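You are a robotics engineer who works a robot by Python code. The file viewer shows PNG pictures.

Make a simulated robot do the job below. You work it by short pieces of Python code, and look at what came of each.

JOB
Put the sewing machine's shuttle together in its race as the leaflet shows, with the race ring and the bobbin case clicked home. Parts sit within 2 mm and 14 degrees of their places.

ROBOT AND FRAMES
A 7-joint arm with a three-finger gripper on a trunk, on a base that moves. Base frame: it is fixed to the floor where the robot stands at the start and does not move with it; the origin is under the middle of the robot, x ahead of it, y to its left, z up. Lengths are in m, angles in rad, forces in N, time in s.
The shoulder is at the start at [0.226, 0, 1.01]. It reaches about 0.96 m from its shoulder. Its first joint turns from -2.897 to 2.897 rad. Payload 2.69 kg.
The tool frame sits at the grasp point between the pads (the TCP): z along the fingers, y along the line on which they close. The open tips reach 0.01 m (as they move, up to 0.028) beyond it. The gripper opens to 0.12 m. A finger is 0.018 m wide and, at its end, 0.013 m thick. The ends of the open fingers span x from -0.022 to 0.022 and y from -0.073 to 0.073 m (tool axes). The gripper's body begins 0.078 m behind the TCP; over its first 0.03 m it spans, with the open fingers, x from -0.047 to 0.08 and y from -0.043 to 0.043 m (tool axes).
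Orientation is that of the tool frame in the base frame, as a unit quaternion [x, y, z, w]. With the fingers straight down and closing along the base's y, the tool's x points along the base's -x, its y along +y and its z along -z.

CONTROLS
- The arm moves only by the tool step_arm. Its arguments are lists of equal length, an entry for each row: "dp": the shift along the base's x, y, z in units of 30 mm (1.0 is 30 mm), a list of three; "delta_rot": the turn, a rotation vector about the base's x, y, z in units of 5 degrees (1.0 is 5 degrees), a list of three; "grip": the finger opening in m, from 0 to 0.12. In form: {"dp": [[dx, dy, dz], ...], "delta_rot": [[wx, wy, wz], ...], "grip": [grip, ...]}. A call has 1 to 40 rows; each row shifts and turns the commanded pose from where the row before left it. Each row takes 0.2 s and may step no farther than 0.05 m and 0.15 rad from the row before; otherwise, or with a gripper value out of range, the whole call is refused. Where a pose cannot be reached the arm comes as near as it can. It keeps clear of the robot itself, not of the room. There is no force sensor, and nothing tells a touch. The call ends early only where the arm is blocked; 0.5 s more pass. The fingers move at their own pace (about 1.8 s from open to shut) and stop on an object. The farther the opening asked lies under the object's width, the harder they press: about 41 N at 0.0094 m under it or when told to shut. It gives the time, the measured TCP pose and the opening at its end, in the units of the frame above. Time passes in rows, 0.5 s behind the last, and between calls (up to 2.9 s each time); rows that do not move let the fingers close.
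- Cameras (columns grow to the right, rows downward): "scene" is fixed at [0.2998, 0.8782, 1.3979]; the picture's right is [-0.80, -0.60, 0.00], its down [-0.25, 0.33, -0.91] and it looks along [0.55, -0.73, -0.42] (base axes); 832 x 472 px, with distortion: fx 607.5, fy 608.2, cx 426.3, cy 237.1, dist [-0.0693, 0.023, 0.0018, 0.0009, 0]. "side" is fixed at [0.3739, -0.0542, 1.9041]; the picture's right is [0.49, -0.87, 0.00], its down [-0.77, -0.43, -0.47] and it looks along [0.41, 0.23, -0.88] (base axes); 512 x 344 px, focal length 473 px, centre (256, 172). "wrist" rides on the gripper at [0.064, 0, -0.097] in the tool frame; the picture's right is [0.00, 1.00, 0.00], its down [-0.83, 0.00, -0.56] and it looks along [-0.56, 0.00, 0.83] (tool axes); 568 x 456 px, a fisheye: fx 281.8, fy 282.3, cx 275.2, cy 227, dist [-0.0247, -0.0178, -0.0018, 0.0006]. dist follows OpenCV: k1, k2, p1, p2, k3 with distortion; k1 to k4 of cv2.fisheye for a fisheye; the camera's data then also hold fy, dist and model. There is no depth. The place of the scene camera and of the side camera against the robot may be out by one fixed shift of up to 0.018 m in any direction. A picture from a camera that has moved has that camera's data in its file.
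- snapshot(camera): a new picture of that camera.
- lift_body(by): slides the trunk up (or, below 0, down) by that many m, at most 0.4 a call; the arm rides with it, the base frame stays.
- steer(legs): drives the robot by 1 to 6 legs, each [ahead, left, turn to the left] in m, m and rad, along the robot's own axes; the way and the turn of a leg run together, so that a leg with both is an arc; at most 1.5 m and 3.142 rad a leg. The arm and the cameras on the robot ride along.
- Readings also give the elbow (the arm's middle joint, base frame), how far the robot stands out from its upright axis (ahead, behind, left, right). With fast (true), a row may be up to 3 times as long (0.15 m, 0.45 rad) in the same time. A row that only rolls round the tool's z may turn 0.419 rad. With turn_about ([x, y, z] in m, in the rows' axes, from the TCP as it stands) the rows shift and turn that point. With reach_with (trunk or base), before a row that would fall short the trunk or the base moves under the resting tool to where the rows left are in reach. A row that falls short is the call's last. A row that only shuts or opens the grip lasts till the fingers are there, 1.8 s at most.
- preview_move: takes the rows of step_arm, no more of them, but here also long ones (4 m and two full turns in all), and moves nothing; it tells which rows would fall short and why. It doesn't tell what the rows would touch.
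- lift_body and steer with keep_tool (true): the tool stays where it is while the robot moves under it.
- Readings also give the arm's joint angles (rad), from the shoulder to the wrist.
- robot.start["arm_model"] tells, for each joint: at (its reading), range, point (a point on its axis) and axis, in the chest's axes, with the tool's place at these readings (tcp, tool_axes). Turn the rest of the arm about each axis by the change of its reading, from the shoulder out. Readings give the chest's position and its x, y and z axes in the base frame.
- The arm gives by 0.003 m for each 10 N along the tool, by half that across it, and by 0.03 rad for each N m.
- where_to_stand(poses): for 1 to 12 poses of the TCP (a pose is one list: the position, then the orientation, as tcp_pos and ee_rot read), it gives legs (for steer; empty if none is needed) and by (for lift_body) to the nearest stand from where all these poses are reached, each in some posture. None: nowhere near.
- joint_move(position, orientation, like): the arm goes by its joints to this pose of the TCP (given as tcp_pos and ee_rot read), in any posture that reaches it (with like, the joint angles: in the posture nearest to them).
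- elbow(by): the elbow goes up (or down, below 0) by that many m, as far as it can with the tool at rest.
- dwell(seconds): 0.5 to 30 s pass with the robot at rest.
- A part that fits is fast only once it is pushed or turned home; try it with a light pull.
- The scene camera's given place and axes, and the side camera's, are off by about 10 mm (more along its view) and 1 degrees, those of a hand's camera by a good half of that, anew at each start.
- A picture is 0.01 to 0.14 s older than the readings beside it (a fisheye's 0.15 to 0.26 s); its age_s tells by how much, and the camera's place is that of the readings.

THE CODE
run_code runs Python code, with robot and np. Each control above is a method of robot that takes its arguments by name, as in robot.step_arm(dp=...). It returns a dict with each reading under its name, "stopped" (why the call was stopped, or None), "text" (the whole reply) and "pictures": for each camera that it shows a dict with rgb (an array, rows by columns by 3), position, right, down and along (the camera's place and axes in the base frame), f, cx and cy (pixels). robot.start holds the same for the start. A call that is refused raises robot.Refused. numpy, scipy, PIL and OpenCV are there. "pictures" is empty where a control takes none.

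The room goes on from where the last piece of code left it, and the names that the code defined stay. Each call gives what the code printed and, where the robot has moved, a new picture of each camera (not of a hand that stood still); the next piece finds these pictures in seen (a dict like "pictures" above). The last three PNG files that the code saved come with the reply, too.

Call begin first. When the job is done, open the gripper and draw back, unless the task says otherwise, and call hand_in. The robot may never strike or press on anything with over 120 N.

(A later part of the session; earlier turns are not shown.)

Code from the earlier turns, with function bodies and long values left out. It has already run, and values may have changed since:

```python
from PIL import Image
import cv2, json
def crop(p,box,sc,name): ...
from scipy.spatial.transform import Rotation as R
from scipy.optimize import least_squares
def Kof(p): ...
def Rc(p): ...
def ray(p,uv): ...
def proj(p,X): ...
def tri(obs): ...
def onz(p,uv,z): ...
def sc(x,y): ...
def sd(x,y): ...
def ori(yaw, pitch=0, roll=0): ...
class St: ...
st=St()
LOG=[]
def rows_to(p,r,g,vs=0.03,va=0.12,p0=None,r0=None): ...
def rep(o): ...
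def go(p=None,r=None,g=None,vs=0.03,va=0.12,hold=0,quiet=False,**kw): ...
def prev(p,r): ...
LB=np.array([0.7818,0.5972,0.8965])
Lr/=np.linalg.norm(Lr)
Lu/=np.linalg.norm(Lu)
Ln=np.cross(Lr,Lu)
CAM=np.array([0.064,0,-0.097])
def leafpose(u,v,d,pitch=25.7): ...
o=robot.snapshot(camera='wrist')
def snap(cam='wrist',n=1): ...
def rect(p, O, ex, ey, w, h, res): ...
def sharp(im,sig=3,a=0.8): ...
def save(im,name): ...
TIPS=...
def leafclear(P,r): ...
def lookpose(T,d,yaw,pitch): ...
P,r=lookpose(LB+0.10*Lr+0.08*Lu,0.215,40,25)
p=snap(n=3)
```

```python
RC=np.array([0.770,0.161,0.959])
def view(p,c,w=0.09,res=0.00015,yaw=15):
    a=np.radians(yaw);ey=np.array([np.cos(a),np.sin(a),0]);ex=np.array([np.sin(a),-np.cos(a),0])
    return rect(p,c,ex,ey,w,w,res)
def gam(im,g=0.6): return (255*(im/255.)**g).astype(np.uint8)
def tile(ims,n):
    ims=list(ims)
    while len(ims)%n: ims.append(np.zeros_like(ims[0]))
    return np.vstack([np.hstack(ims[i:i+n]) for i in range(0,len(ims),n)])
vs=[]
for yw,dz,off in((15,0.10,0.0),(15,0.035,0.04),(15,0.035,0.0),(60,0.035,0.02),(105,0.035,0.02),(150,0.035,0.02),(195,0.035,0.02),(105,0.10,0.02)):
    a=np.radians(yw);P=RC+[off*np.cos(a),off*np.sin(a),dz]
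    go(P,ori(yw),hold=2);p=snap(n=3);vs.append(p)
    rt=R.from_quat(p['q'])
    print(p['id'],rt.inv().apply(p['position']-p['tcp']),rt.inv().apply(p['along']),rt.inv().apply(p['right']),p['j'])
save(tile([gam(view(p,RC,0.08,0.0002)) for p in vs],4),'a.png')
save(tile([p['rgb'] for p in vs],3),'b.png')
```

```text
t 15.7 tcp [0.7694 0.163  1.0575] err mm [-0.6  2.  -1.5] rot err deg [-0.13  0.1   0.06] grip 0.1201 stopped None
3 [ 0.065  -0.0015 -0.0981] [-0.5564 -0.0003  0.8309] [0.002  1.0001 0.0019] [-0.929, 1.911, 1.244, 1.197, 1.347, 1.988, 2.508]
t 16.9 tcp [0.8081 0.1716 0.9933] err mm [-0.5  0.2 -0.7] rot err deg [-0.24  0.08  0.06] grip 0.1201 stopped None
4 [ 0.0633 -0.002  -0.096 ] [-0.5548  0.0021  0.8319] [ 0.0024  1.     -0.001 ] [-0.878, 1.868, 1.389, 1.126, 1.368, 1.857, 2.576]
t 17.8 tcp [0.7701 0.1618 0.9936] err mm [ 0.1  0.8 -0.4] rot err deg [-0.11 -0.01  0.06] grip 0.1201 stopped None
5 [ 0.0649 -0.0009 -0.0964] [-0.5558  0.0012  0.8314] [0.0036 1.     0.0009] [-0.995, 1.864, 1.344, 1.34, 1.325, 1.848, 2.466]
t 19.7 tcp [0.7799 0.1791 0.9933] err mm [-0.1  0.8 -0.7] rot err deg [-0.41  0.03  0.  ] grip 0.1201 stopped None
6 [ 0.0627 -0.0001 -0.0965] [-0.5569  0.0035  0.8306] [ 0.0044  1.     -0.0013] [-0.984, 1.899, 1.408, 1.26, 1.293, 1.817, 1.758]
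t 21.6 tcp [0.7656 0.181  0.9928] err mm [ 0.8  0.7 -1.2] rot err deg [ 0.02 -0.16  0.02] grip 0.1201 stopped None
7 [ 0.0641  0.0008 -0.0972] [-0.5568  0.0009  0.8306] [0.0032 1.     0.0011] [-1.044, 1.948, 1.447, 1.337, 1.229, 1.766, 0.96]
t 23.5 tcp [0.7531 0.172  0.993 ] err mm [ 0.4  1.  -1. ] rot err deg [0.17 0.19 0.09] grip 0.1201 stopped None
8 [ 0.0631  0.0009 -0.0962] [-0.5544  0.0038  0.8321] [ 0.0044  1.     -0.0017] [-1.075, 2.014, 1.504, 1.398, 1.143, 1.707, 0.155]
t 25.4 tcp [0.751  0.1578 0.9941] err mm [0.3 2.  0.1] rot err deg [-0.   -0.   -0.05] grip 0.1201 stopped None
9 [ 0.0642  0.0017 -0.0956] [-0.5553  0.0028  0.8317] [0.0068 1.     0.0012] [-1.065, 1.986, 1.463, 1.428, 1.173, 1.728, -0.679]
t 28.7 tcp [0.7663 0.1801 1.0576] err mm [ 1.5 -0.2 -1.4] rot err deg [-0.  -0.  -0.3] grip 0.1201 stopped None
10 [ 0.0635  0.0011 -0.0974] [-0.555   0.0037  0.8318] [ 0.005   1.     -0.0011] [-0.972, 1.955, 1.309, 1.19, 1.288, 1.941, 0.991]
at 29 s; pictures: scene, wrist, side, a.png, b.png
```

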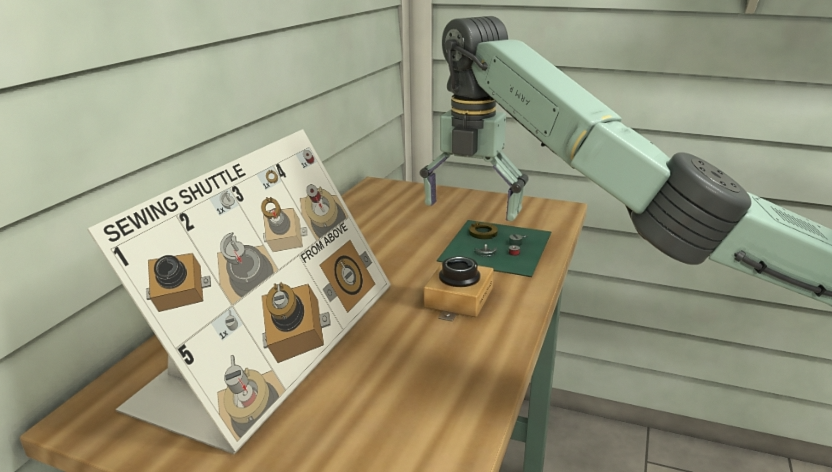

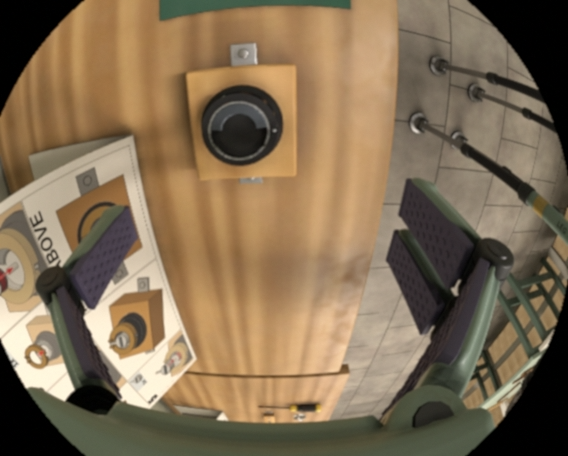

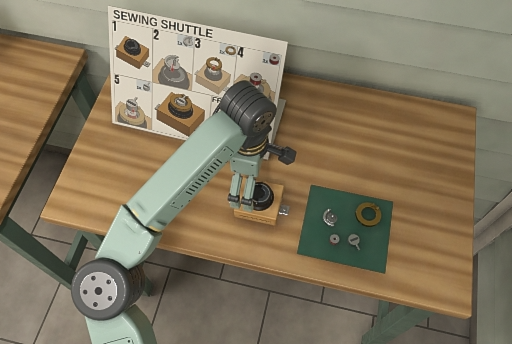

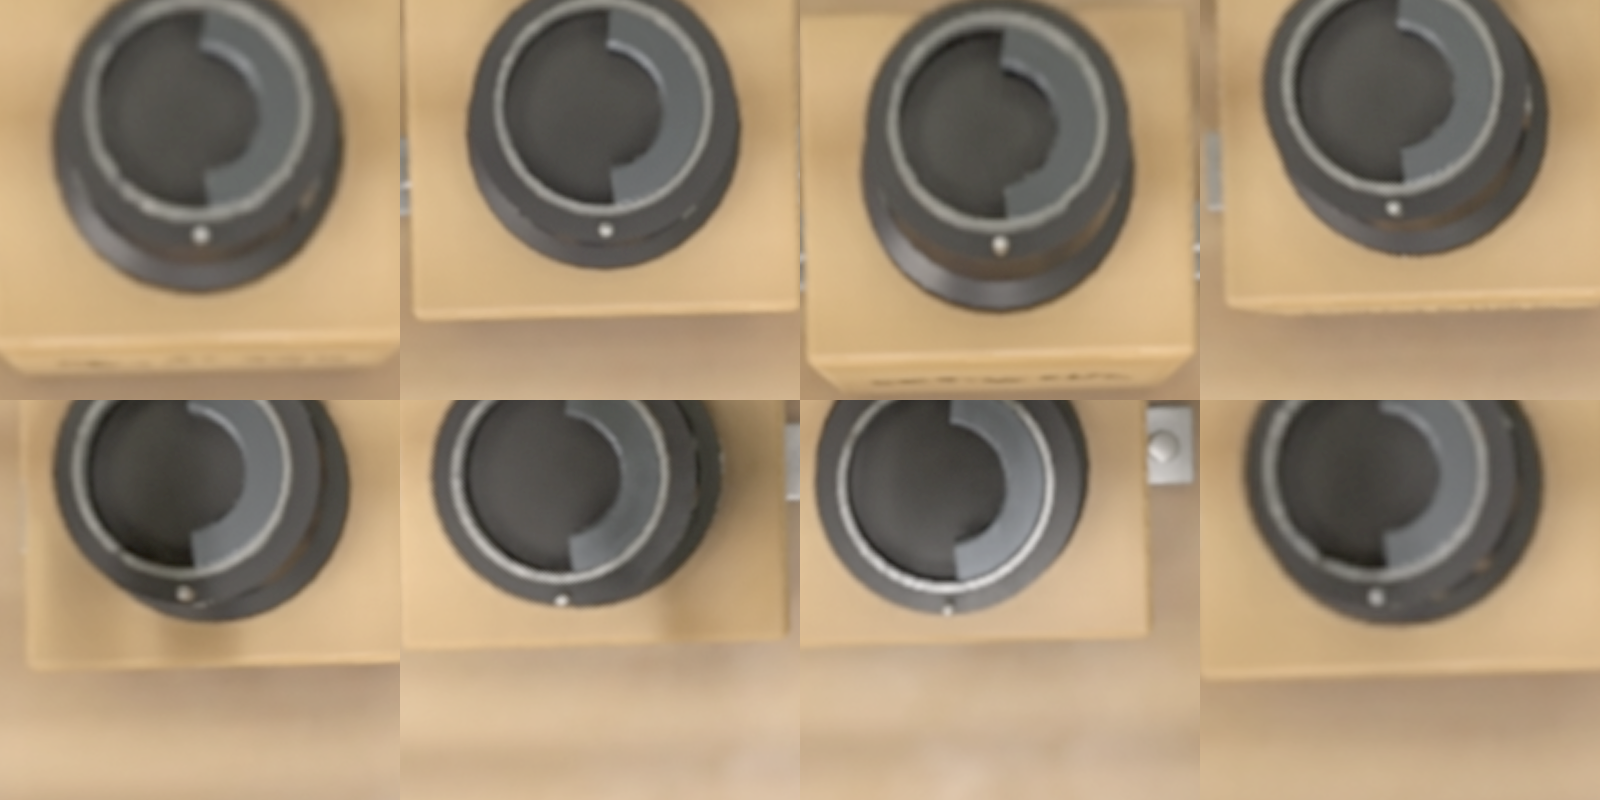

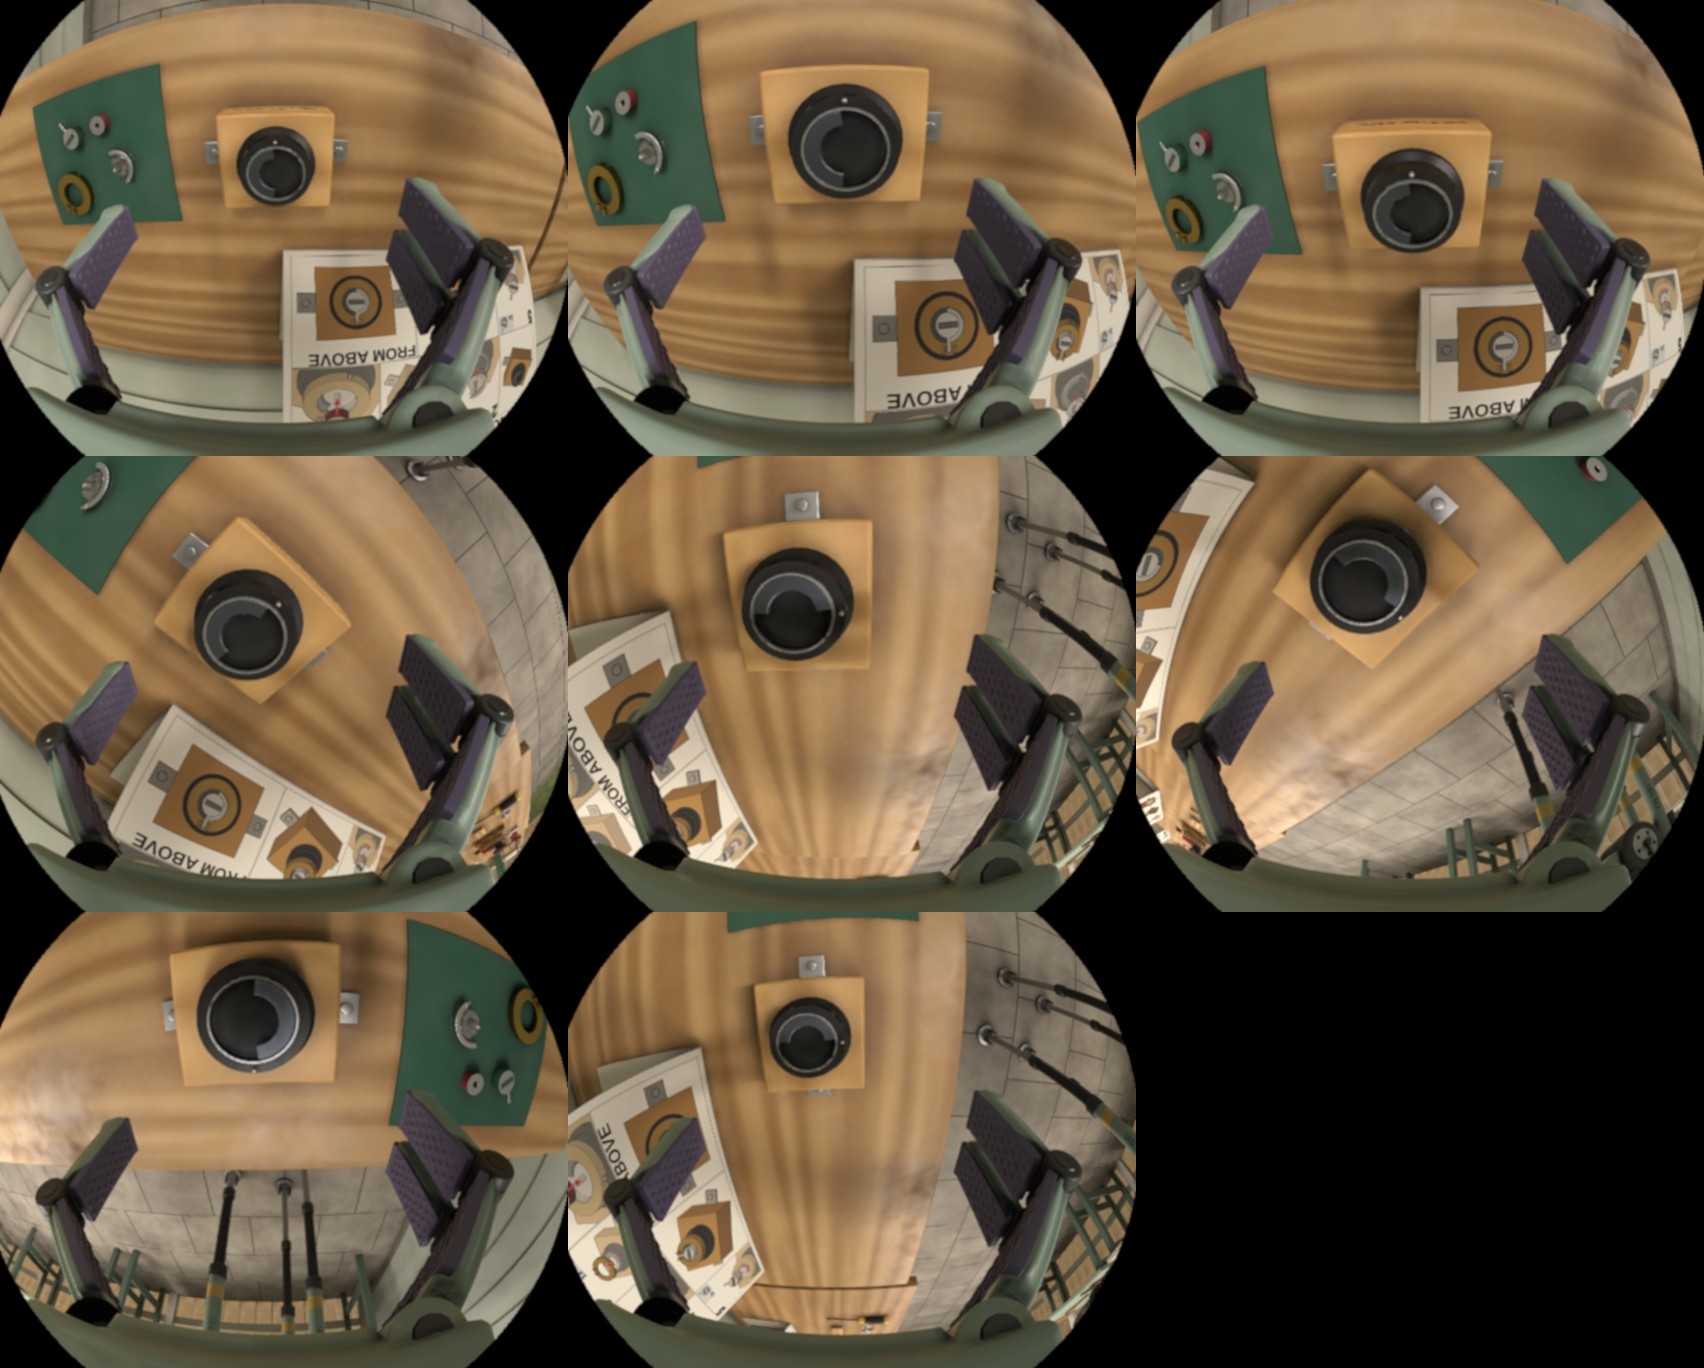

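```python
MC=np.array([0.825,-0.035,0.905])
go([0.83,-0.02,1.05],ori(105))
vm=[]
for yw,dz,off in((105,0.055,0.02),(150,0.055,0.02),(195,0.055,0.02),(60,0.055,0.02),(15,0.055,0.04),(15,0.055,-0.02),(-20,0.055,0.02)):
    a=np.radians(yw);P=MC+[off*np.cos(a),off*np.sin(a),dz]
    go(P,ori(yw),hold=2);p=snap(n=3);vm.append(p)
for p in LOG:
    rr=R.from_matrix(Rc(p)); 
    Rn=np.array([[0,1,0],[-0.8313,0,-0.5558],[-0.5558,0,0.8313]]).T
    rt=rr*R.from_matrix(Rn).inv(); t=p['position']-rt.apply(CAM)
    print(p['id'],'cam-derived tcp - cmd',np.round((t-p['cmd'][0])*1e3,1),'read - cmd',np.round((p['tcp']-p['cmd'][0])*1e3,1),np.round(np.degrees((p['cmd'][1].inv()*rt).as_rotvec()),2))
save(tile([gam(view(p,MC,0.18,0.0003),0.7) for p in vm[:6]],3),'a.png')
```

```text
t 30.8 tcp [ 0.8307 -0.0186  1.0486] err mm [ 0.7  1.4 -1.4] rot err deg [-0.02  0.16 -0.14] grip 0.1201 stopped None
t 32.1 tcp [ 0.8213 -0.0152  0.9583] err mm [ 1.5  0.5 -1.7] rot err deg [-0.09  0.07 -0.14] grip 0.1201 stopped None
t 34.0 tcp [ 0.8084 -0.0251  0.9593] err mm [ 0.7 -0.1 -0.7] rot err deg [-0.03 -0.11 -0.02] grip 0.1201 stopped None
t 35.9 tcp [ 0.8062 -0.0397  0.959 ] err mm [ 0.5  0.5 -1. ] rot err deg [0.21 0.14 0.06] grip 0.1201 stopped None
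t 40.4 tcp [ 0.8366 -0.0169  0.9587] err mm [ 1.6  0.8 -1.3] rot err deg [0.03 0.41 0.16] grip 0.1201 stopped None
t 42.4 tcp [ 0.8655 -0.0249  0.9606] err mm [ 1.9 -0.3  0.6] rot err deg [-0.27  0.31 -0.05] grip 0.1201 stopped None
t 43.3 tcp [ 0.8061 -0.0403  0.9589] err mm [ 0.4 -0.1 -1.1] rot err deg [ 0.03 -0.23  0.06] grip 0.1201 stopped None
t 45.0 tcp [ 0.8445 -0.0414  0.9598] err mm [ 0.7  0.4 -0.2] rot err deg [-0.17  0.38 -0.39] grip 0.1201 stopped None
0 cam-derived tcp - cmd [ 0.4  0.5 -0.4] read - cmd [ 0.3 -0.3  1.1] [-0.11 -0.03 -0.1 ]
1 cam-derived tcp - cmd [-1.   0.9 -0.6] read - cmd [-0.2  0.7  0.4] [ 0.17  0.1  -0.14]
2 cam-derived tcp - cmd [-0.1  0.2 -0.1] read - cmd [0.2 1.2 0.9] [-0.05 -0.01 -0.35]
3 cam-derived tcp - cmd [-1.1  0.3 -0.4] read - cmd [-0.6  2.  -1.5] [ 0.2   0.09 -0.18]
4 cam-derived tcp - cmd [ 0.5 -1.3 -1.7] read - cmd [-0.5  0.2 -0.7] [ 0.16  0.21 -0.2 ]
5 cam-derived tcp - cmd [-0.6 -0.1 -1. ] read - cmd [ 0.1  0.8 -0.4] [ 0.17  0.02 -0.27]
6 cam-derived tcp - cmd [ 0.4  2.1 -1.1] read - cmd [-0.1  0.8 -0.7] [ 0.11  0.29 -0.25]
7 cam-derived tcp - cmd [-0.1  0.5 -0.9] read - cmd [ 0.8  0.7 -1.2] [ 0.22 -0.05 -0.21]
8 cam-derived tcp - cmd [-0.9  0.2 -1.9] read - cmd [ 0.4  1.  -1. ] [-0.05 -0.16 -0.34]
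9 cam-derived tcp - cmd [ 1.1  0.1 -1.3] read - cmd [0.3 2.  0.1] [ 0.07  0.04 -0.34]
10 cam-derived tcp - cmd [-0.1 -0.2 -1.1] read - cmd [ 1.5 -0.2 -1.4] [-0.06  0.05  0.02]
11 cam-derived tcp - cmd [ 0.7  0.1 -1.2] read - cmd [ 1.5  0.5 -1.7] [-0.02  0.02 -0.13]
12 cam-derived tcp - cmd [ 0.3 -1.1 -2.1] read - cmd [ 0.7 -0.1 -0.7] [ 0.16  0.05 -0.34]
13 cam-derived tcp - cmd [-0.5 -0.8 -1.5] read - cmd [ 0.5  0.5 -1. ] [ 0.34  0.05 -0.43]
14 cam-derived tcp - cmd [ 0.9  1.1 -0.7] read - cmd [ 1.6  0.8 -1.3] [-0.19  0.24 -0.46]
15 cam-derived tcp - cmd [ 1.3  1.2 -0.4] read - cmd [ 1.9 -0.3  0.6] [ 0.2   0.2  -0.25]
16 cam-derived tcp - cmd [ 0.9  0.1 -0.5] read - cmd [ 0.4 -0.1 -1.1] [-0.05 -0.18 -0.35]
17 cam-derived tcp - cmd [ 0.6 -0.3 -0.6] read - cmd [ 0.7  0.4 -0.2] [0.23 0.19 0.04]
at 45 s; pictures: scene, wrist, side, a.png
```

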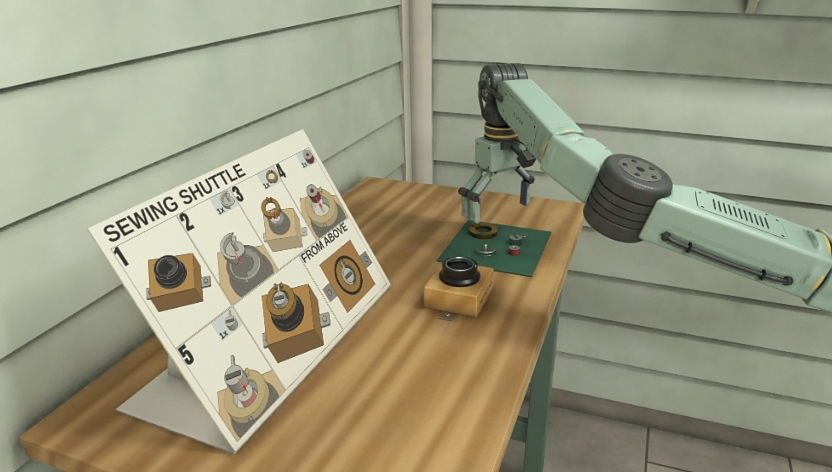

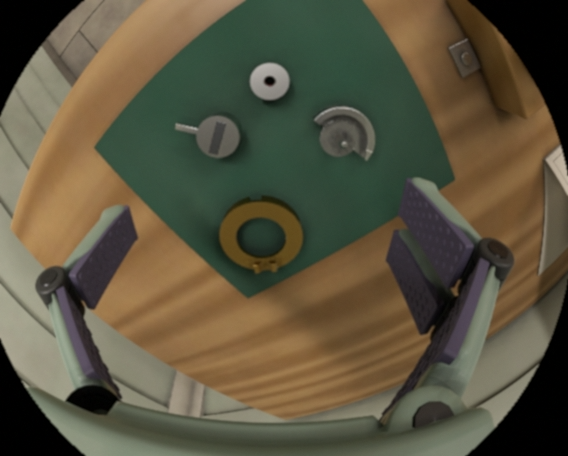

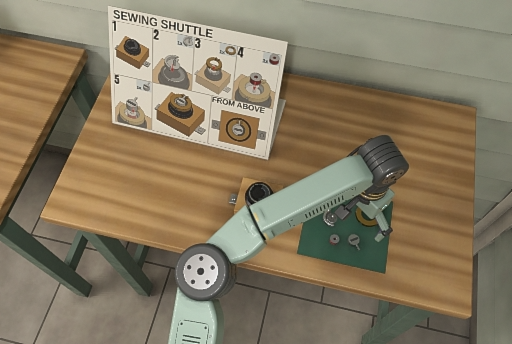

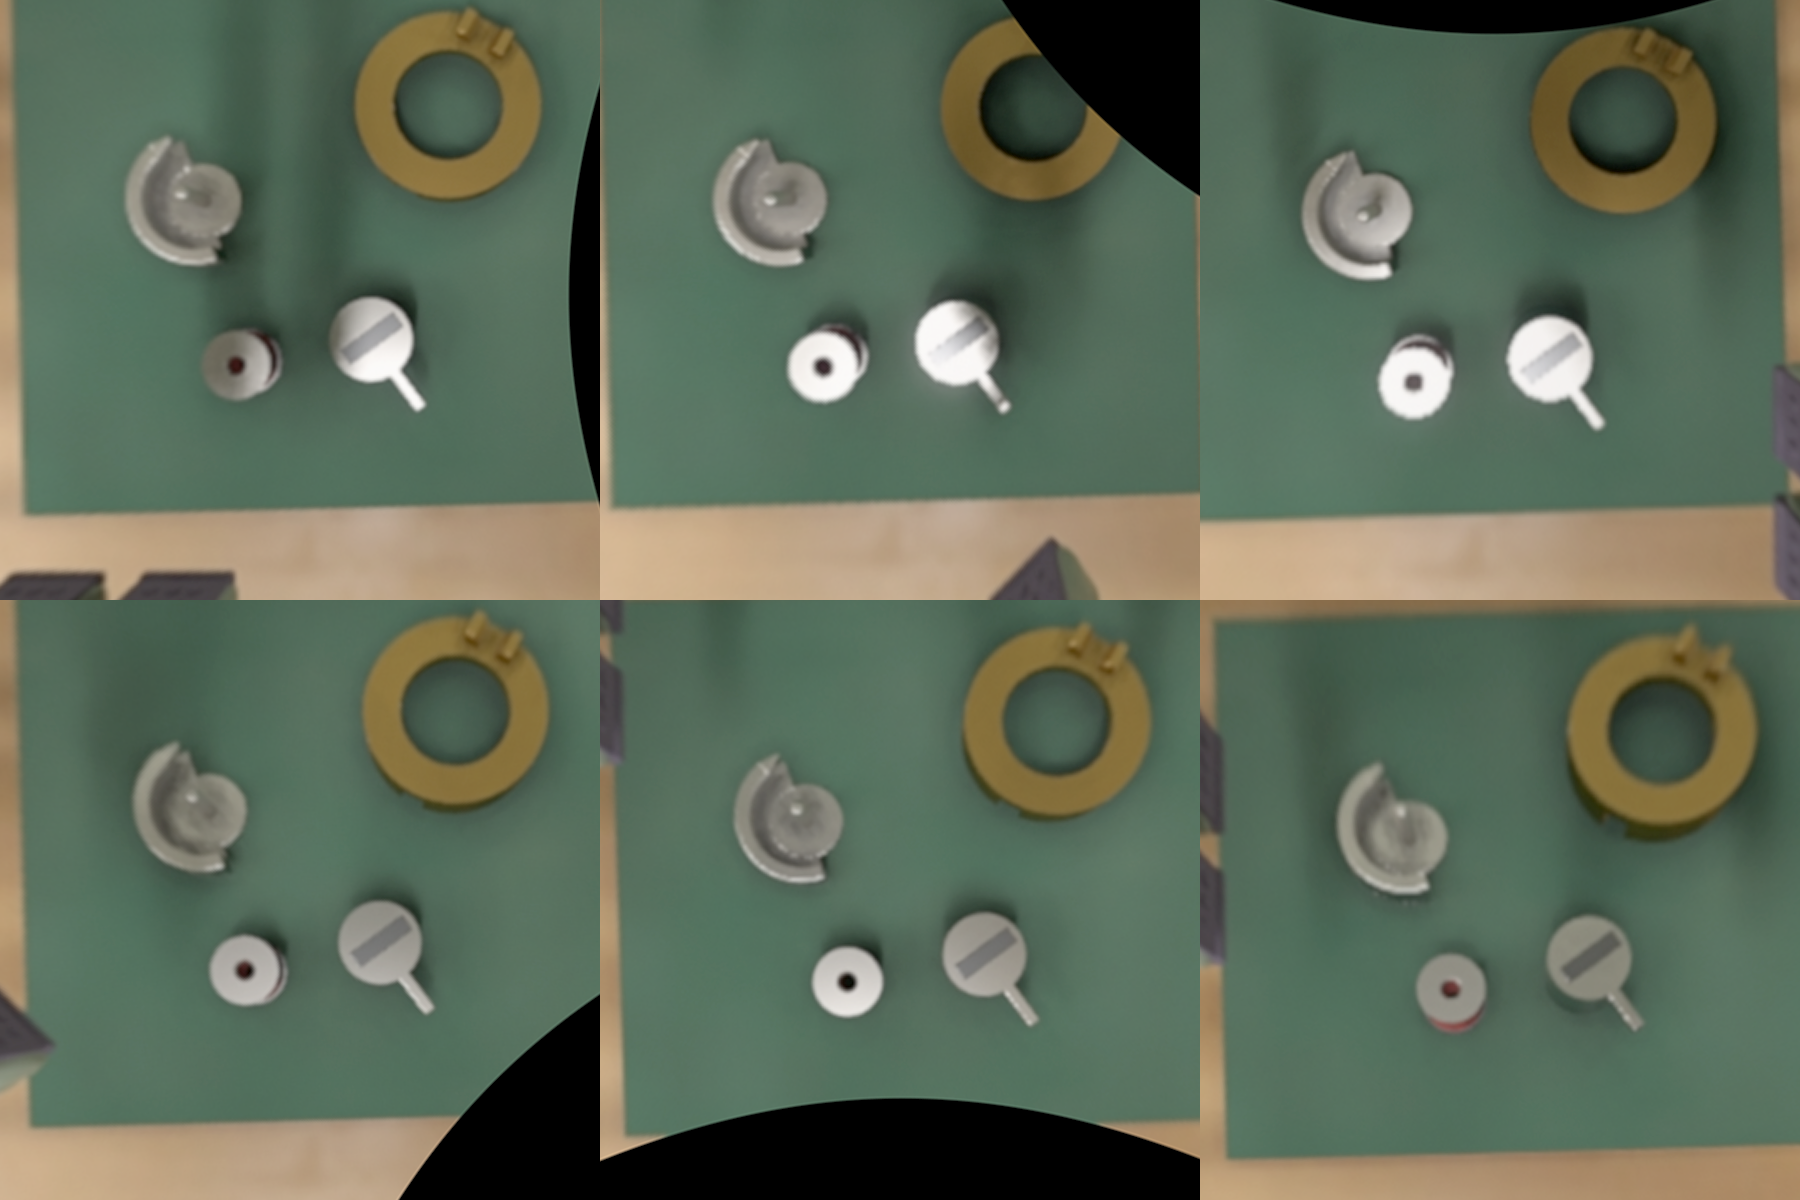

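```python
Rn=R.from_matrix(np.array([[0,1,0],[-0.8313,0,-0.5558],[-0.5558,0,0.8313]]).T)
def unview(p,c,px,w,res,yaw=15):
    a=np.radians(yaw);ey=np.array([np.cos(a),np.sin(a),0]);ex=np.array([np.sin(a),-np.cos(a),0]);n=round(w/res)
    return proj(p,np.array(c)+(px[0]-(n-1)/2)*res*ex-(px[1]-(n-1)/2)*res*ey)
def toolpose(p):
    # fused tool pose: camera's pose reading, tcp reading and the command
    rt=R.from_matrix(Rc(p))*Rn.inv(); t=p['position']-rt.apply(CAM)
    return (t+p['tcp'])/2, R.concatenate([rt,R.from_quat(p['q'])]).mean()
def mkcam(p,t,rt,he):
    q=dict(p); rc=(rt*R.from_rotvec(he[3:])*Rn).as_matrix()
    q['position']=t+rt.apply(CAM+he[:3]);q['right'],q['down'],q['along']=rc.T;q['T']=t;q['Rt']=rt
    return q
obs=[]
for i,px in zip(range(3,11),[(201,235),(206,230),(200,245),(194,208),(185,194),(161,201),(147,210),(176,197)]): obs.append((0,i,unview(LOG[i],RC,px,0.08,0.0002)))
for i,px in zip(range(11,17),[(236,366),(223,367),(213,382),(244,370),(247,382),(250,389)]): obs.append((1,i,unview(LOG[i],MC,px,0.18,0.0003)))
for i,px in zip((11,12,14,15,16),[(26,514),(12,507),(32,526),(27,535),(28,558)]): obs.append((2,i,unview(LOG[i],MC,px,0.18,0.0003)))
for i,px in zip(range(11,17),[(180,196),(171,200),(164,216),(192,197),(196,209),(201,209)]): obs.append((3,i,unview(LOG[i],MC,px,0.18,0.0003)))
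obs+=[(2,3,(159,64)),(2,4,(696-568,21)),(2,5,(1266-1136,66)),(2,7,(698-568,466-456)),(2,8,(1569-1136,563-456)),(2,9,(389,1124-912)),(2,10,(918-568,920-912))]
obs=[o for o in obs if not(o[0]==2 and o[1] in(7,))]
obs+=[(4,3,(182,220)),(4,4,(725-568,220)),(4,5,(1302-1136,254)),(4,6,(97,595-456)),(4,7,(698-568,466-456)),(4,9,(407,919-912)),(4,10,(728-568,932-912)),(4,17,(454,179)),(1,17,(269.5,81)),(1,3,(99,125)),(1,4,(622-568,103)),(1,9,(476,1084-912))]
TP={i:toolpose(LOG[i]) for i in range(len(LOG))}
def f(x):
    X=x[6:].reshape(-1,3)
    return np.concatenate([proj(mkcam(LOG[i],*TP[i],x[:6]),X[k])-uv for k,i,uv in obs]+[x[:3]/0.01,x[3:6]/0.02])
x0=np.r_[np.zeros(6),0.76,0.16,0.96,0.78,-0.03,0.91,0.71,0.03,0.9,0.82,0,0.92,0.875,0.077,0.9]
r_=least_squares(f,x0,loss='soft_l1');HE=r_.x[:6];print(HE[:3]*1e3,np.degrees(HE[3:]));print(r_.x[6:].reshape(-1,3));print(np.round(r_.fun[:-6].reshape(-1,2),1).T)
def cal(p): return mkcam(p,*toolpose(p),HE)
```

```text
[0.2607 6.2747 1.9197] [0.1649 0.0664 0.0612]
[[ 0.7636  0.1655  0.9485]
 [ 0.7947 -0.021   0.8978]
 [ 0.7254  0.0391  0.8843]
 [ 0.8413  0.006   0.9029]
 [ 0.8972  0.089   0.8849]]
[[-0.2  1.1 -0.2  0.1  1.5 -0.5  0.7  1.  -0.7 -0.4  0.3  0.2 -0.3  0.6 -0.3  0.1  0.5 -0.1  0.2 -1.1 -0.4 -0.3 -0.2 -1.4  0.5 -0.2  0.3 -1.5 -2.1
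  -0.1  0.7  0.4  0.6 -0.1  0.4  0.2  1.1 -0.2 -0.1 -0.2 -2.1  0.9 -0.2]
 [-0.2  1.1  0.5 -0.8  1.1 -0.8 -0.1 -0.2  0.9  0.2 -0.6 -1.3 -0.6  0.2  0.2 -0.3 -0.6 -0.2  0.3  0.1  0.8 -0.2 -0.6 -1.1  0.1 -0.4  0.2  0.4 -0.2
   0.2  0.3 -0.   0.9  0.3 -1.2  1.   0.1 -0.3 -0.1  0.4  0.1 -0.1  0.3]]
at 45 s; pictures: none, as the robot has not moved
```

```python
MC=np.array([0.838,-0.028,0.895])
vt=[]
for yw,pt,rl,P in((15,30,0,[0.80,-0.035,0.945]),(105,35,0,[0.825,-0.04,0.945]),(105,-25,0,[0.82,0.03,0.965]),(195,25,0,[0.85,-0.01,0.95]),(195,-20,0,[0.76,-0.03,0.965])):
    a,b,c=rows_to(np.array(P),ori(yw,pt,rl),st.g,0.045,0.14)
    t=robot.preview_move(dp=a,delta_rot=b,grip=c)['text']
    if 'every row' not in t: print('skip',yw,pt,t[:150]); continue
    go(P,ori(yw,pt,rl),hold=2);p=snap(n=3);vt.append(p);print(p['id'],st.last['elbow'])
save(tile([p['rgb'] for p in vt],3),'b.png')
```

```text
t 47.0 tcp [ 0.8002 -0.0354  0.9441] err mm [ 0.2 -0.4 -0.9] rot err deg [-0.09 -0.19  0.08] grip 0.1201 stopped None
18 [0.4799, 0.2302, 1.1219]
t 50.4 tcp [ 0.8266 -0.0407  0.9432] err mm [ 1.6 -0.7 -1.8] rot err deg [ 0.14 -0.02 -0.01] grip 0.1201 stopped None
19 [0.5609, 0.035, 1.134]
t 52.7 tcp [0.8209 0.0291 0.964 ] err mm [ 0.9 -0.9 -1. ] rot err deg [-0.1  -0.26  0.04] grip 0.1201 stopped None
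20 [0.466, 0.2561, 1.0965]
skip 195 25 would fall short: row 13 (row 13: joint 3, 6 at its end (1 is at the shoulder); short by 0.005 m and 0.14 rad; no clear posture reaches the last pose 
t 56.3 tcp [ 0.7611 -0.031   0.9637] err mm [ 1.1 -1.  -1.3] rot err deg [ 0.21 -0.19 -0.15] grip 0.1201 stopped None
21 [0.4721, 0.2356, 1.1316]
at 56 s; pictures: scene, wrist, side, b.png
```

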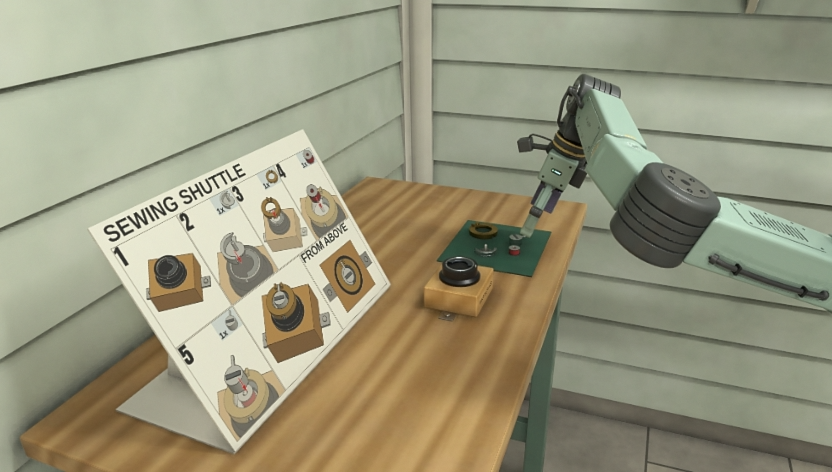

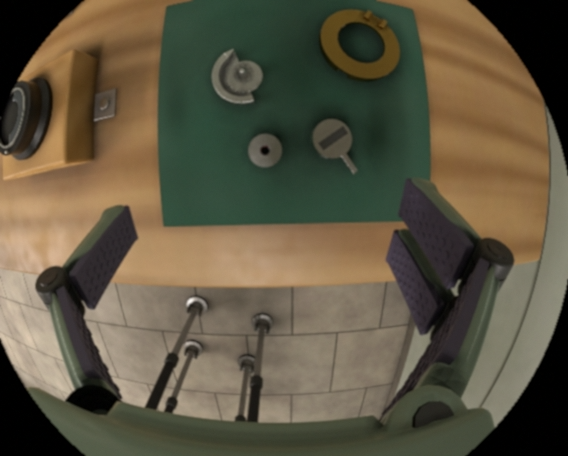

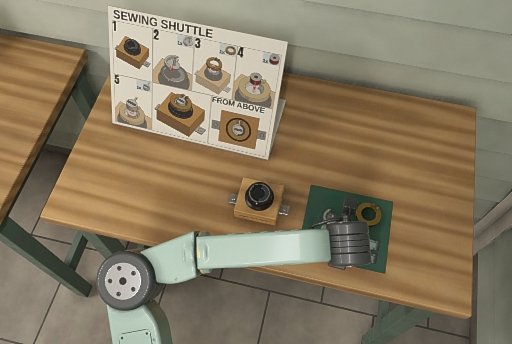

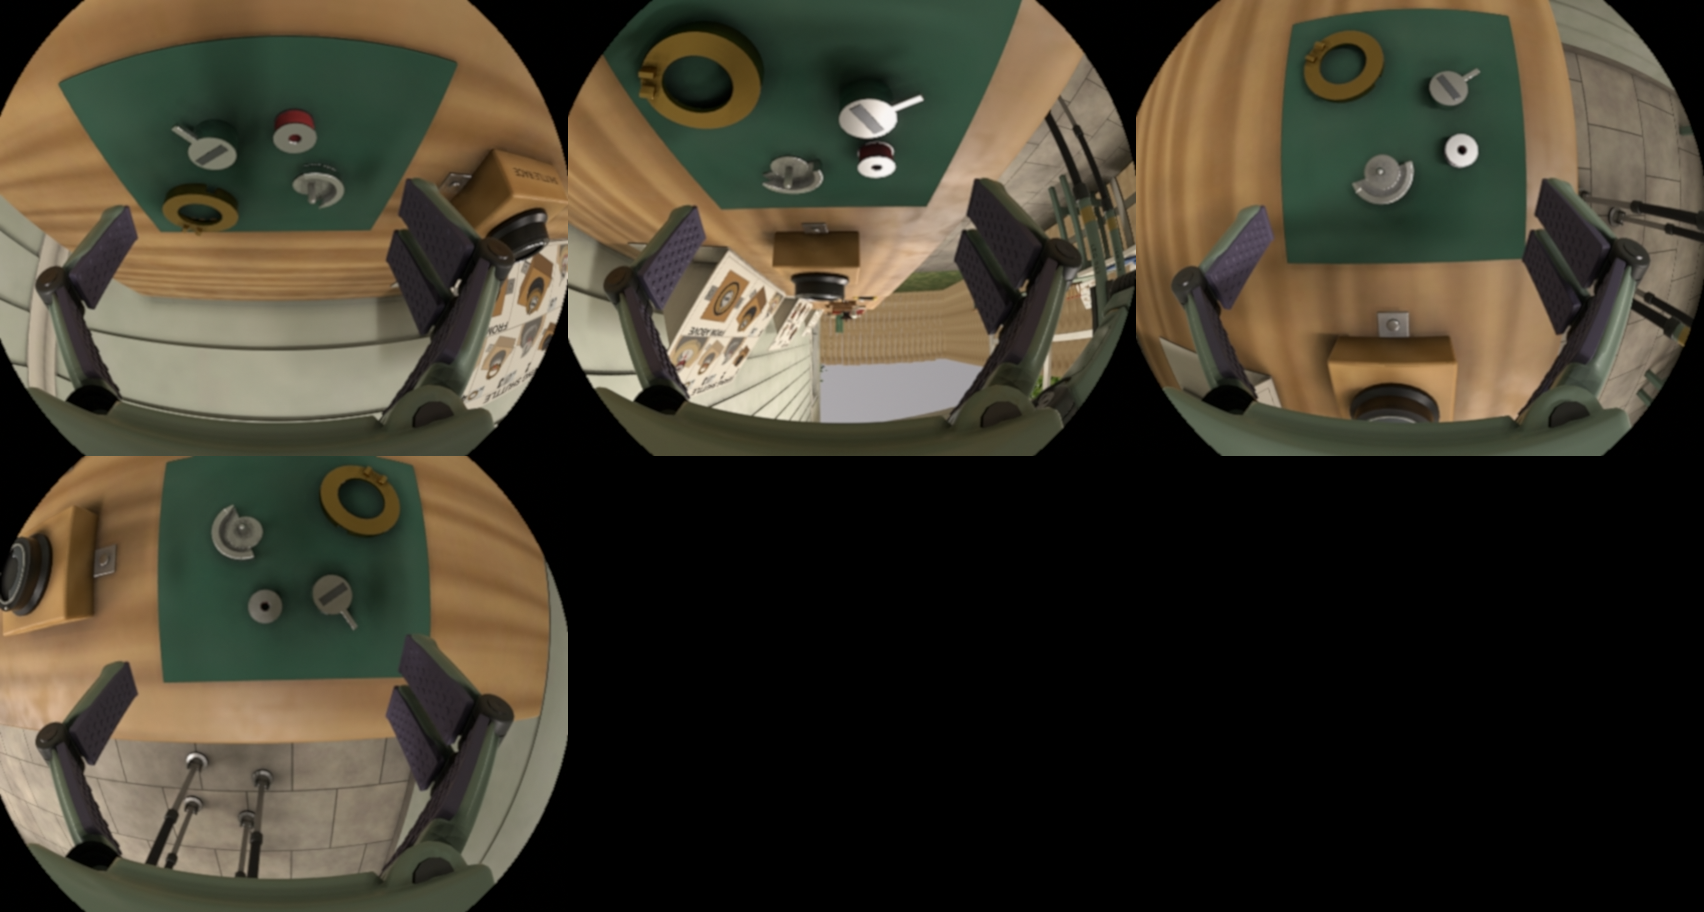

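```python
from scipy.ndimage import map_coordinates
from scipy.sparse import lil_matrix
MASK=np.zeros((456,568),np.uint8);cv2.circle(MASK,(275,227),280,1,-1)
for poly in ([(100,203),(135,198),(144,243),(100,312),(96,318),(126,396),(250,414),(378,410),(414,335),(380,264),(386,226),(394,212),(402,172),(436,175),(480,228),(518,245),(520,275),(470,385),(505,412),(505,456),(0,456),(22,380),(66,385),(30,292),(36,265),(62,258)],):
    cv2.fillPoly(MASK,[np.array(poly,np.int32)],0)
MASK[:4]=0;MASK[-4:]=0;MASK[:,:4]=0;MASK[:,-4:]=0
def circ(cx,cy,z,r,n=48,a0=0,a1=360):
    a=np.radians(np.linspace(a0,a1,n,endpoint=(a1-a0)<360));return np.c_[cx+r*np.cos(a),cy+r*np.sin(a),np.full(n,z)],np.c_[np.cos(a),np.sin(a),np.zeros(n)]
def rectc(cx,cy,z,ang,w,h,n=20,m=0.9):
    e1=np.array([np.cos(ang),np.sin(ang),0]);e2=np.array([-np.sin(ang),np.cos(ang),0]);t=np.linspace(-m,m,n)[:,None]/2;c=np.array([cx,cy,z])
    P=np.vstack([c+e1*w/2+t*h*e2,c-e1*w/2+t*h*e2,c+e2*h/2+t*w*e1,c-e2*h/2+t*w*e1]);N=np.repeat([e1,-e1,e2,-e2],n,0)
    return P,N
def findedge(p,P,N,chan,sign,rng=3.0,thr=3,mask=MASK):
    # chan: weights on rgb; sign: +1 rises outward, -1 falls outward, 'ridge'
    uv=proj(p,P);T=np.cross([0,0,1.],N);t=proj(p,P+1e-4*T)-uv;o=proj(p,P+1e-4*N)-uv
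    n=np.c_[t[:,1],-t[:,0]];n/=np.linalg.norm(n,axis=1)[:,None];n*=np.sign(np.sum(n*o,1))[:,None]
    img=p.get('f32',p['rgb']).astype(np.float32)@np.array(chan,np.float32)
    ss=np.arange(-rng-1.5,rng+1.51,0.25);G=uv[:,None]+ss[None,:,None]*n[:,None]
    tt=np.c_[-n[:,1],n[:,0]]
    v=np.mean([map_coordinates(img,[G[...,1]+k*tt[:,1:2],G[...,0]+k*tt[:,0:1]],order=3,mode='nearest') for k in(-.7,0,.7)],0)
    if sign=='ridge': g=v[:,6:-6]-(v[:,:-12]+v[:,12:])/2
    else: g=sign*(v[:,9:-3]-v[:,3:-9])
    s2=ss[6:-6];k=np.argmax(g,1);ok=(k>0)&(k<len(s2)-1);k=np.clip(k,1,len(s2)-2);i=np.arange(len(k))
    a,b,c=g[i,k-1],g[i,k],g[i,k+1];d=s2[k]+0.25*0.5*(a-c)/np.minimum(a-2*b+c,-1e-6)
    q=uv+d[:,None]*n;ok&=b>thr
    H,W=img.shape;ok&=(uv[:,0]>3)&(uv[:,0]<W-4)&(uv[:,1]>3)&(uv[:,1]<H-4)
    if mask is not None: ok&=mask[np.clip(uv[:,1].astype(int),0,H-1),np.clip(uv[:,0].astype(int),0,W-1)]>0
    return q,n,ok
GR=[1/3]*3;RG=[1,-1,0];RB=[1,0,-1]
ids=list(range(3,22))
# coarse places
for nm,ob in dict(ring=[(17,(261,235)),(20,(1343-1136,65)),(18,(201,208)),(19,(698-568,80))],case=[(17,(217,137)),(20,(1448-1136,88)),(18,(212,154)),(19,(867-568,118))],
   race=[(4,(844-568,149)),(7,(794-568,613-456)),(9,(252,1024-912)),(3,(275,173))],m3=[(17,(248,297)),(20,(1293-1136,24)),(18,(161,231))],m4=[(17,(95,147)),(20,(1508-1136,16)),(18,(60,83))]).items():
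    print(nm,*tri([(cal(LOG[i]),uv) for i,uv in ob]))
```

```text
ring [ 0.8918 -0.064   0.8888] [array([ 0.5, -0.8]), array([-0.8, -0.9]), array([0.2, 0.6]), array([ 1.5, -1. ])]
case [ 0.8141 -0.0599  0.8978] [array([ 1.1, -0.1]), array([-0.3, -1.2]), array([ 0.2, -0.7]), array([0.7, 0.5])]
race [0.7882 0.1721 0.9484] [array([0.8, 0.3]), array([0.6, 1.3]), array([ 1.2, -0.9]), array([-0.7, -0.3])]
m3 [ 0.9534 -0.1024  0.8846] [array([-0.2, -0.4]), array([-0.3, -1.1]), array([ 0.9, -0.3])]
m4 [ 0.7813 -0.1531  0.8834] [array([ 0.6, -0.7]), array([ 0.1, -0.8]), array([ 0.3, -0.1])]
at 56 s; pictures: none, as the robot has not moved
```

```python
M=dict(mat=[0.8393,-0.0318,0.8843,np.radians(16.3),0.179,0.2],race=[0.7882,0.1721,0.947,0.0225],ring=[0.8918,-0.064,0.893,0.0305,0.0175],case=[0.8141,-0.0599,0.899,0.0133],bob=[0.7947,-0.021,0.8978,0.0112],
 blk=[0.7882,0.1721,0.919,np.radians(16.3),0.088,0.1])
def curves(M):
    C={}
    C['mat']=rectc(*M['mat'],n=24)+(RG,1,15)
    m=M['race'];C['race']=circ(*m)+(GR,'ridge',10)
    m=M['ring'];C['ring_o']=circ(*m[:4])+([1,0,0],-1,8);C['ring_i']=circ(*m[:3],m[4],n=32)+([1,0,0],1,8)
    C['case']=circ(*M['case'],n=24)+([0,0,1],-1,8);C['bob']=circ(*M['bob'],n=24)+([0,0,1],-1,8)
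    return C
def overlay(p,PP,sc=2,box=None):
    im=p['rgb'];x0,y0=0,0
    if box is not None: x0,y0,x1,y1=box;im=im[y0:y1,x0:x1]
    im=cv2.resize(im,None,fx=sc,fy=sc,interpolation=cv2.INTER_CUBIC).copy()
    for P in PP:
        for u in np.atleast_2d(proj(p,P)):
            if np.all(np.abs(u)<2000): cv2.circle(im,(int((u[0]-x0+.5)*sc),int((u[1]-y0+.5)*sc)),1,(0,255,255),-1)
    return im
keys=['mat','race','ring','case','bob']
def pack(M): return np.concatenate([M[k] for k in keys])
def unpack(x):
    o=dict(M);i=0
    for k in keys: o[k]=list(x[i:i+len(M[k])]);i+=len(M[k])
    return o
TP={i:toolpose(LOG[i]) for i in ids};DP=np.zeros((len(ids),6));nm_=len(pack(M))
def camk(j,he,dp):
    i=ids[j];return mkcam(LOG[i],TP[i][0]+dp[:3],R.from_rotvec(dp[3:])*TP[i][1],he)
import time;t0=time.time()
for it,rng in enumerate((5,3,2,1.5)):
    C=curves(M);E=[]
    for j,i in enumerate(ids):
        c=camk(j,HE,DP[j]);e={}
        for k,(P,N,ch,sg,th) in C.items():
            if k=='race' and i>10: continue
            if k not in('mat','race') and i<=10 and i not in(3,4,5,9): continue
            q,n,ok=findedge(c,P,N,ch,sg,rng,th)
            if k=='mat': ok&=np.sum((c['position']-P)*N,1)<0.02
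            if ok.sum()>5:e[k]=(q[ok],n[ok],ok)
        E.append(e)
    def f(x,sp=False):
        he=x[:6];C=curves(unpack(x[6:6+nm_]));D=x[6+nm_:].reshape(-1,6);out=[]
        for j in range(len(ids)):
            c=camk(j,he,D[j]);rr=[np.sum((proj(c,C[k][0][ok])-q)*n,1)/0.5 for k,(q,n,ok) in E[j].items()]
            out.append(np.concatenate(rr+[D[j,:3]/0.0006,D[j,3:]/0.0025]))
        if sp: return out
        return np.concatenate(out)
    x0=np.r_[HE,pack(M),DP.ravel()];o_=f(x0,True);J=lil_matrix((sum(map(len,o_)),len(x0)));a=0
    for j,v in enumerate(o_): J[a:a+len(v),:6+nm_]=1;J[a:a+len(v),6+nm_+6*j:12+nm_+6*j]=1;a+=len(v)
    from scipy.optimize._numdiff import approx_derivative
    jac=lambda x: approx_derivative(f,x,method='2-point',abs_step=1e-6,sparsity=J).toarray()
    r_=least_squares(f,x0,jac=jac,loss='soft_l1',x_scale=1e-3,max_nfev=8);HE=r_.x[:6];M=unpack(r_.x[6:6+nm_]);DP=r_.x[6+nm_:].reshape(-1,6)
    print(it,HE[:3]*1e3,np.degrees(HE[3:]),np.median(np.abs(r_.fun))*.5,time.time()-t0)
for k in keys: print(k,np.array(M[k]))
print(np.c_[ids,np.round(DP[:,:3]*1e3,2),np.round(np.degrees(DP[:,3:]),2)])
CC={i:camk(j,HE,DP[j]) for j,i in enumerate(ids)}
save(tile([overlay(CC[i],[v[0] for v in curves(M).values()],2,(0,0,460,300)) for i in(4,15,18,19)],2),'a.png')
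```

```text
0 [0.163  5.9457 3.0559] [-0.0193  0.1136  0.0864] 0.1069467019774154 4.053575038909912
1 [0.1286 5.8768 4.2448] [-0.0507  0.1197  0.0996] 0.09910090138853159 7.716947793960571
2 [0.1357 5.8889 4.2568] [-0.0468  0.118   0.1028] 0.09616330502825834 11.13111138343811
3 [0.1317 5.8907 4.2555] [-0.0462  0.1194  0.1022] 0.095802242033479 14.158446311950684
mat [ 0.8391 -0.0317  0.883   0.2838  0.1794  0.1995]
race [0.7895 0.173  0.9456 0.0224]
ring [ 0.8902 -0.0638  0.8931  0.0292  0.0171]
case [ 0.8133 -0.0596  0.8977  0.0127]
bob [ 0.7946 -0.021   0.8952  0.0107]
[[ 3.    0.44 -0.67 -0.13  0.05  0.04 -0.01]
 [ 4.    0.56  0.51 -0.11 -0.04  0.04 -0.04]
 [ 5.    0.29 -0.13  0.07  0.   -0.21  0.03]
 [ 6.    0.04 -0.23 -0.05 -0.01 -0.04  0.  ]
 [ 7.   -0.59  0.12  0.18 -0.    0.03 -0.  ]
 [ 8.    0.38  0.15  0.12  0.02 -0.02  0.03]
 [ 9.    0.   -0.02  0.02  0.04 -0.05 -0.02]
 [10.   -0.23  0.08  0.6   0.01  0.01  0.  ]
 [11.    0.02  0.38 -0.24  0.08  0.02  0.03]
 [12.    0.12 -0.04  0.47  0.09  0.03  0.06]
 [13.    0.22  0.08 -0.    0.05 -0.   -0.04]
 [14.   -0.39 -0.8  -0.03 -0.07  0.05 -0.05]
 [15.   -0.51 -0.57 -1.08 -0.02  0.07 -0.08]
 [16.   -0.18  0.4  -1.11  0.04 -0.14  0.  ]
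 [17.    0.22 -0.25 -0.81  0.01  0.09  0.05]
 [18.   -0.01 -0.01 -0.17  0.13  0.08  0.09]
 [19.   -0.74 -0.05  0.21  0.06  0.09  0.12]
 [20.   -0.17  0.75  1.   -0.06 -0.04 -0.05]
 [21.    0.24  0.09  0.44  0.1   0.03  0.08]]
at 56 s; pictures: a.png
```

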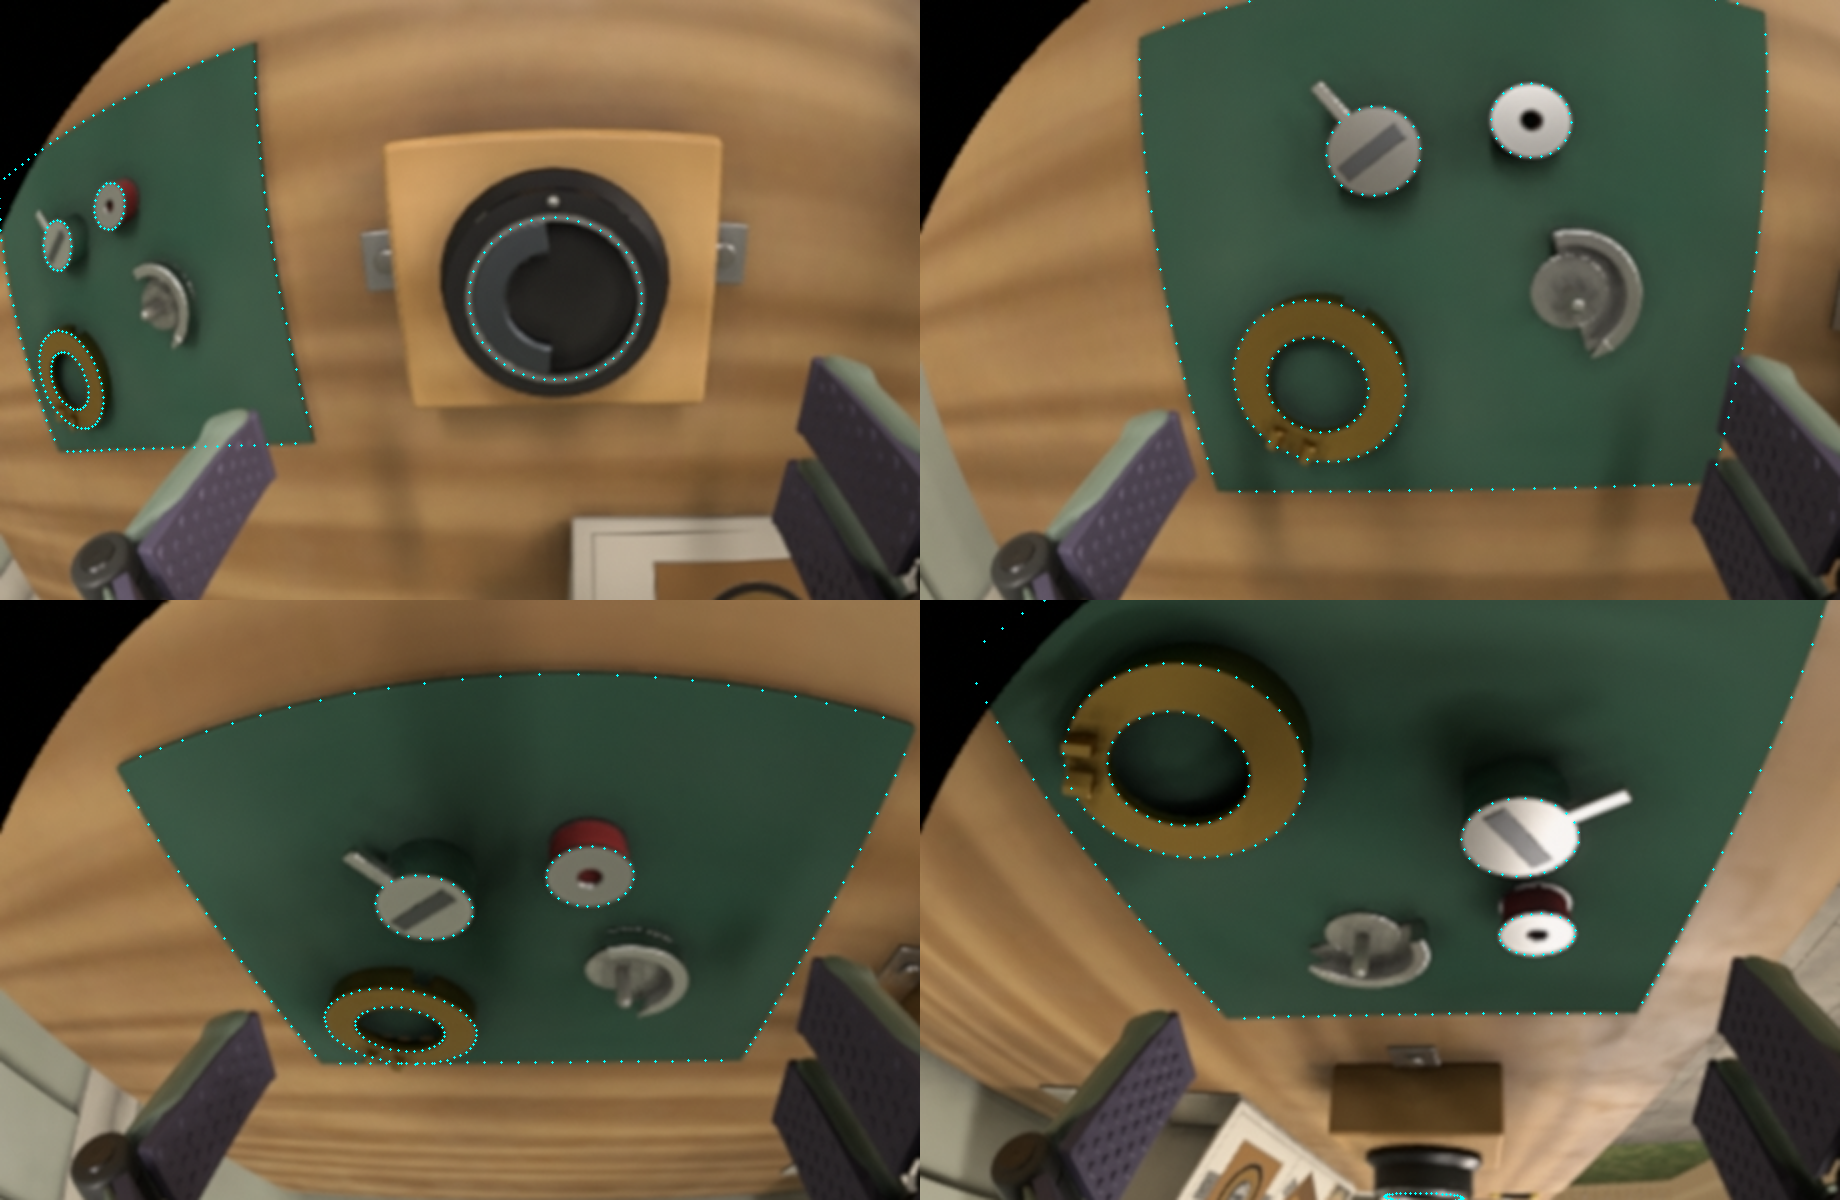

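```python
def look(p,T,w=0.06,n=450,g=0.75,up=(0,0,1),PP=(),sh=0.7):
    # pinhole view straight at T, upright
    d=np.array(T)-p['position'];d/=np.linalg.norm(d);ex=np.cross(d,up);ex/=np.linalg.norm(ex);ey=np.cross(ex,d)
    im=gam(sharp(rect(p,T,ex,ey,w,w,w/n),n/w*0.0006,sh),g).copy()
    D=np.linalg.norm(np.array(T)-p['position'])
    for k,P in enumerate(PP):
        v=np.atleast_2d(P)-p['position'];v=v/(v@d)[:,None]*D
        for a,b in zip(v@ex,v@ey): cv2.circle(im,(int(round(a/w*n+(n-1)/2)),int(round(-b/w*n+(n-1)/2))),1,[(0,255,255),(255,0,255),(255,255,0),(255,60,60),(60,255,60)][k%5],-1)
    return im
HK=np.array([0.8413,0.006,0.89])
save(tile([look(CC[i],HK,0.055) for i in(11,12,13,14,15,16,17,18,19,20,21,4)],4),'a.png')
```

```text
at 56 s; pictures: a.png
```

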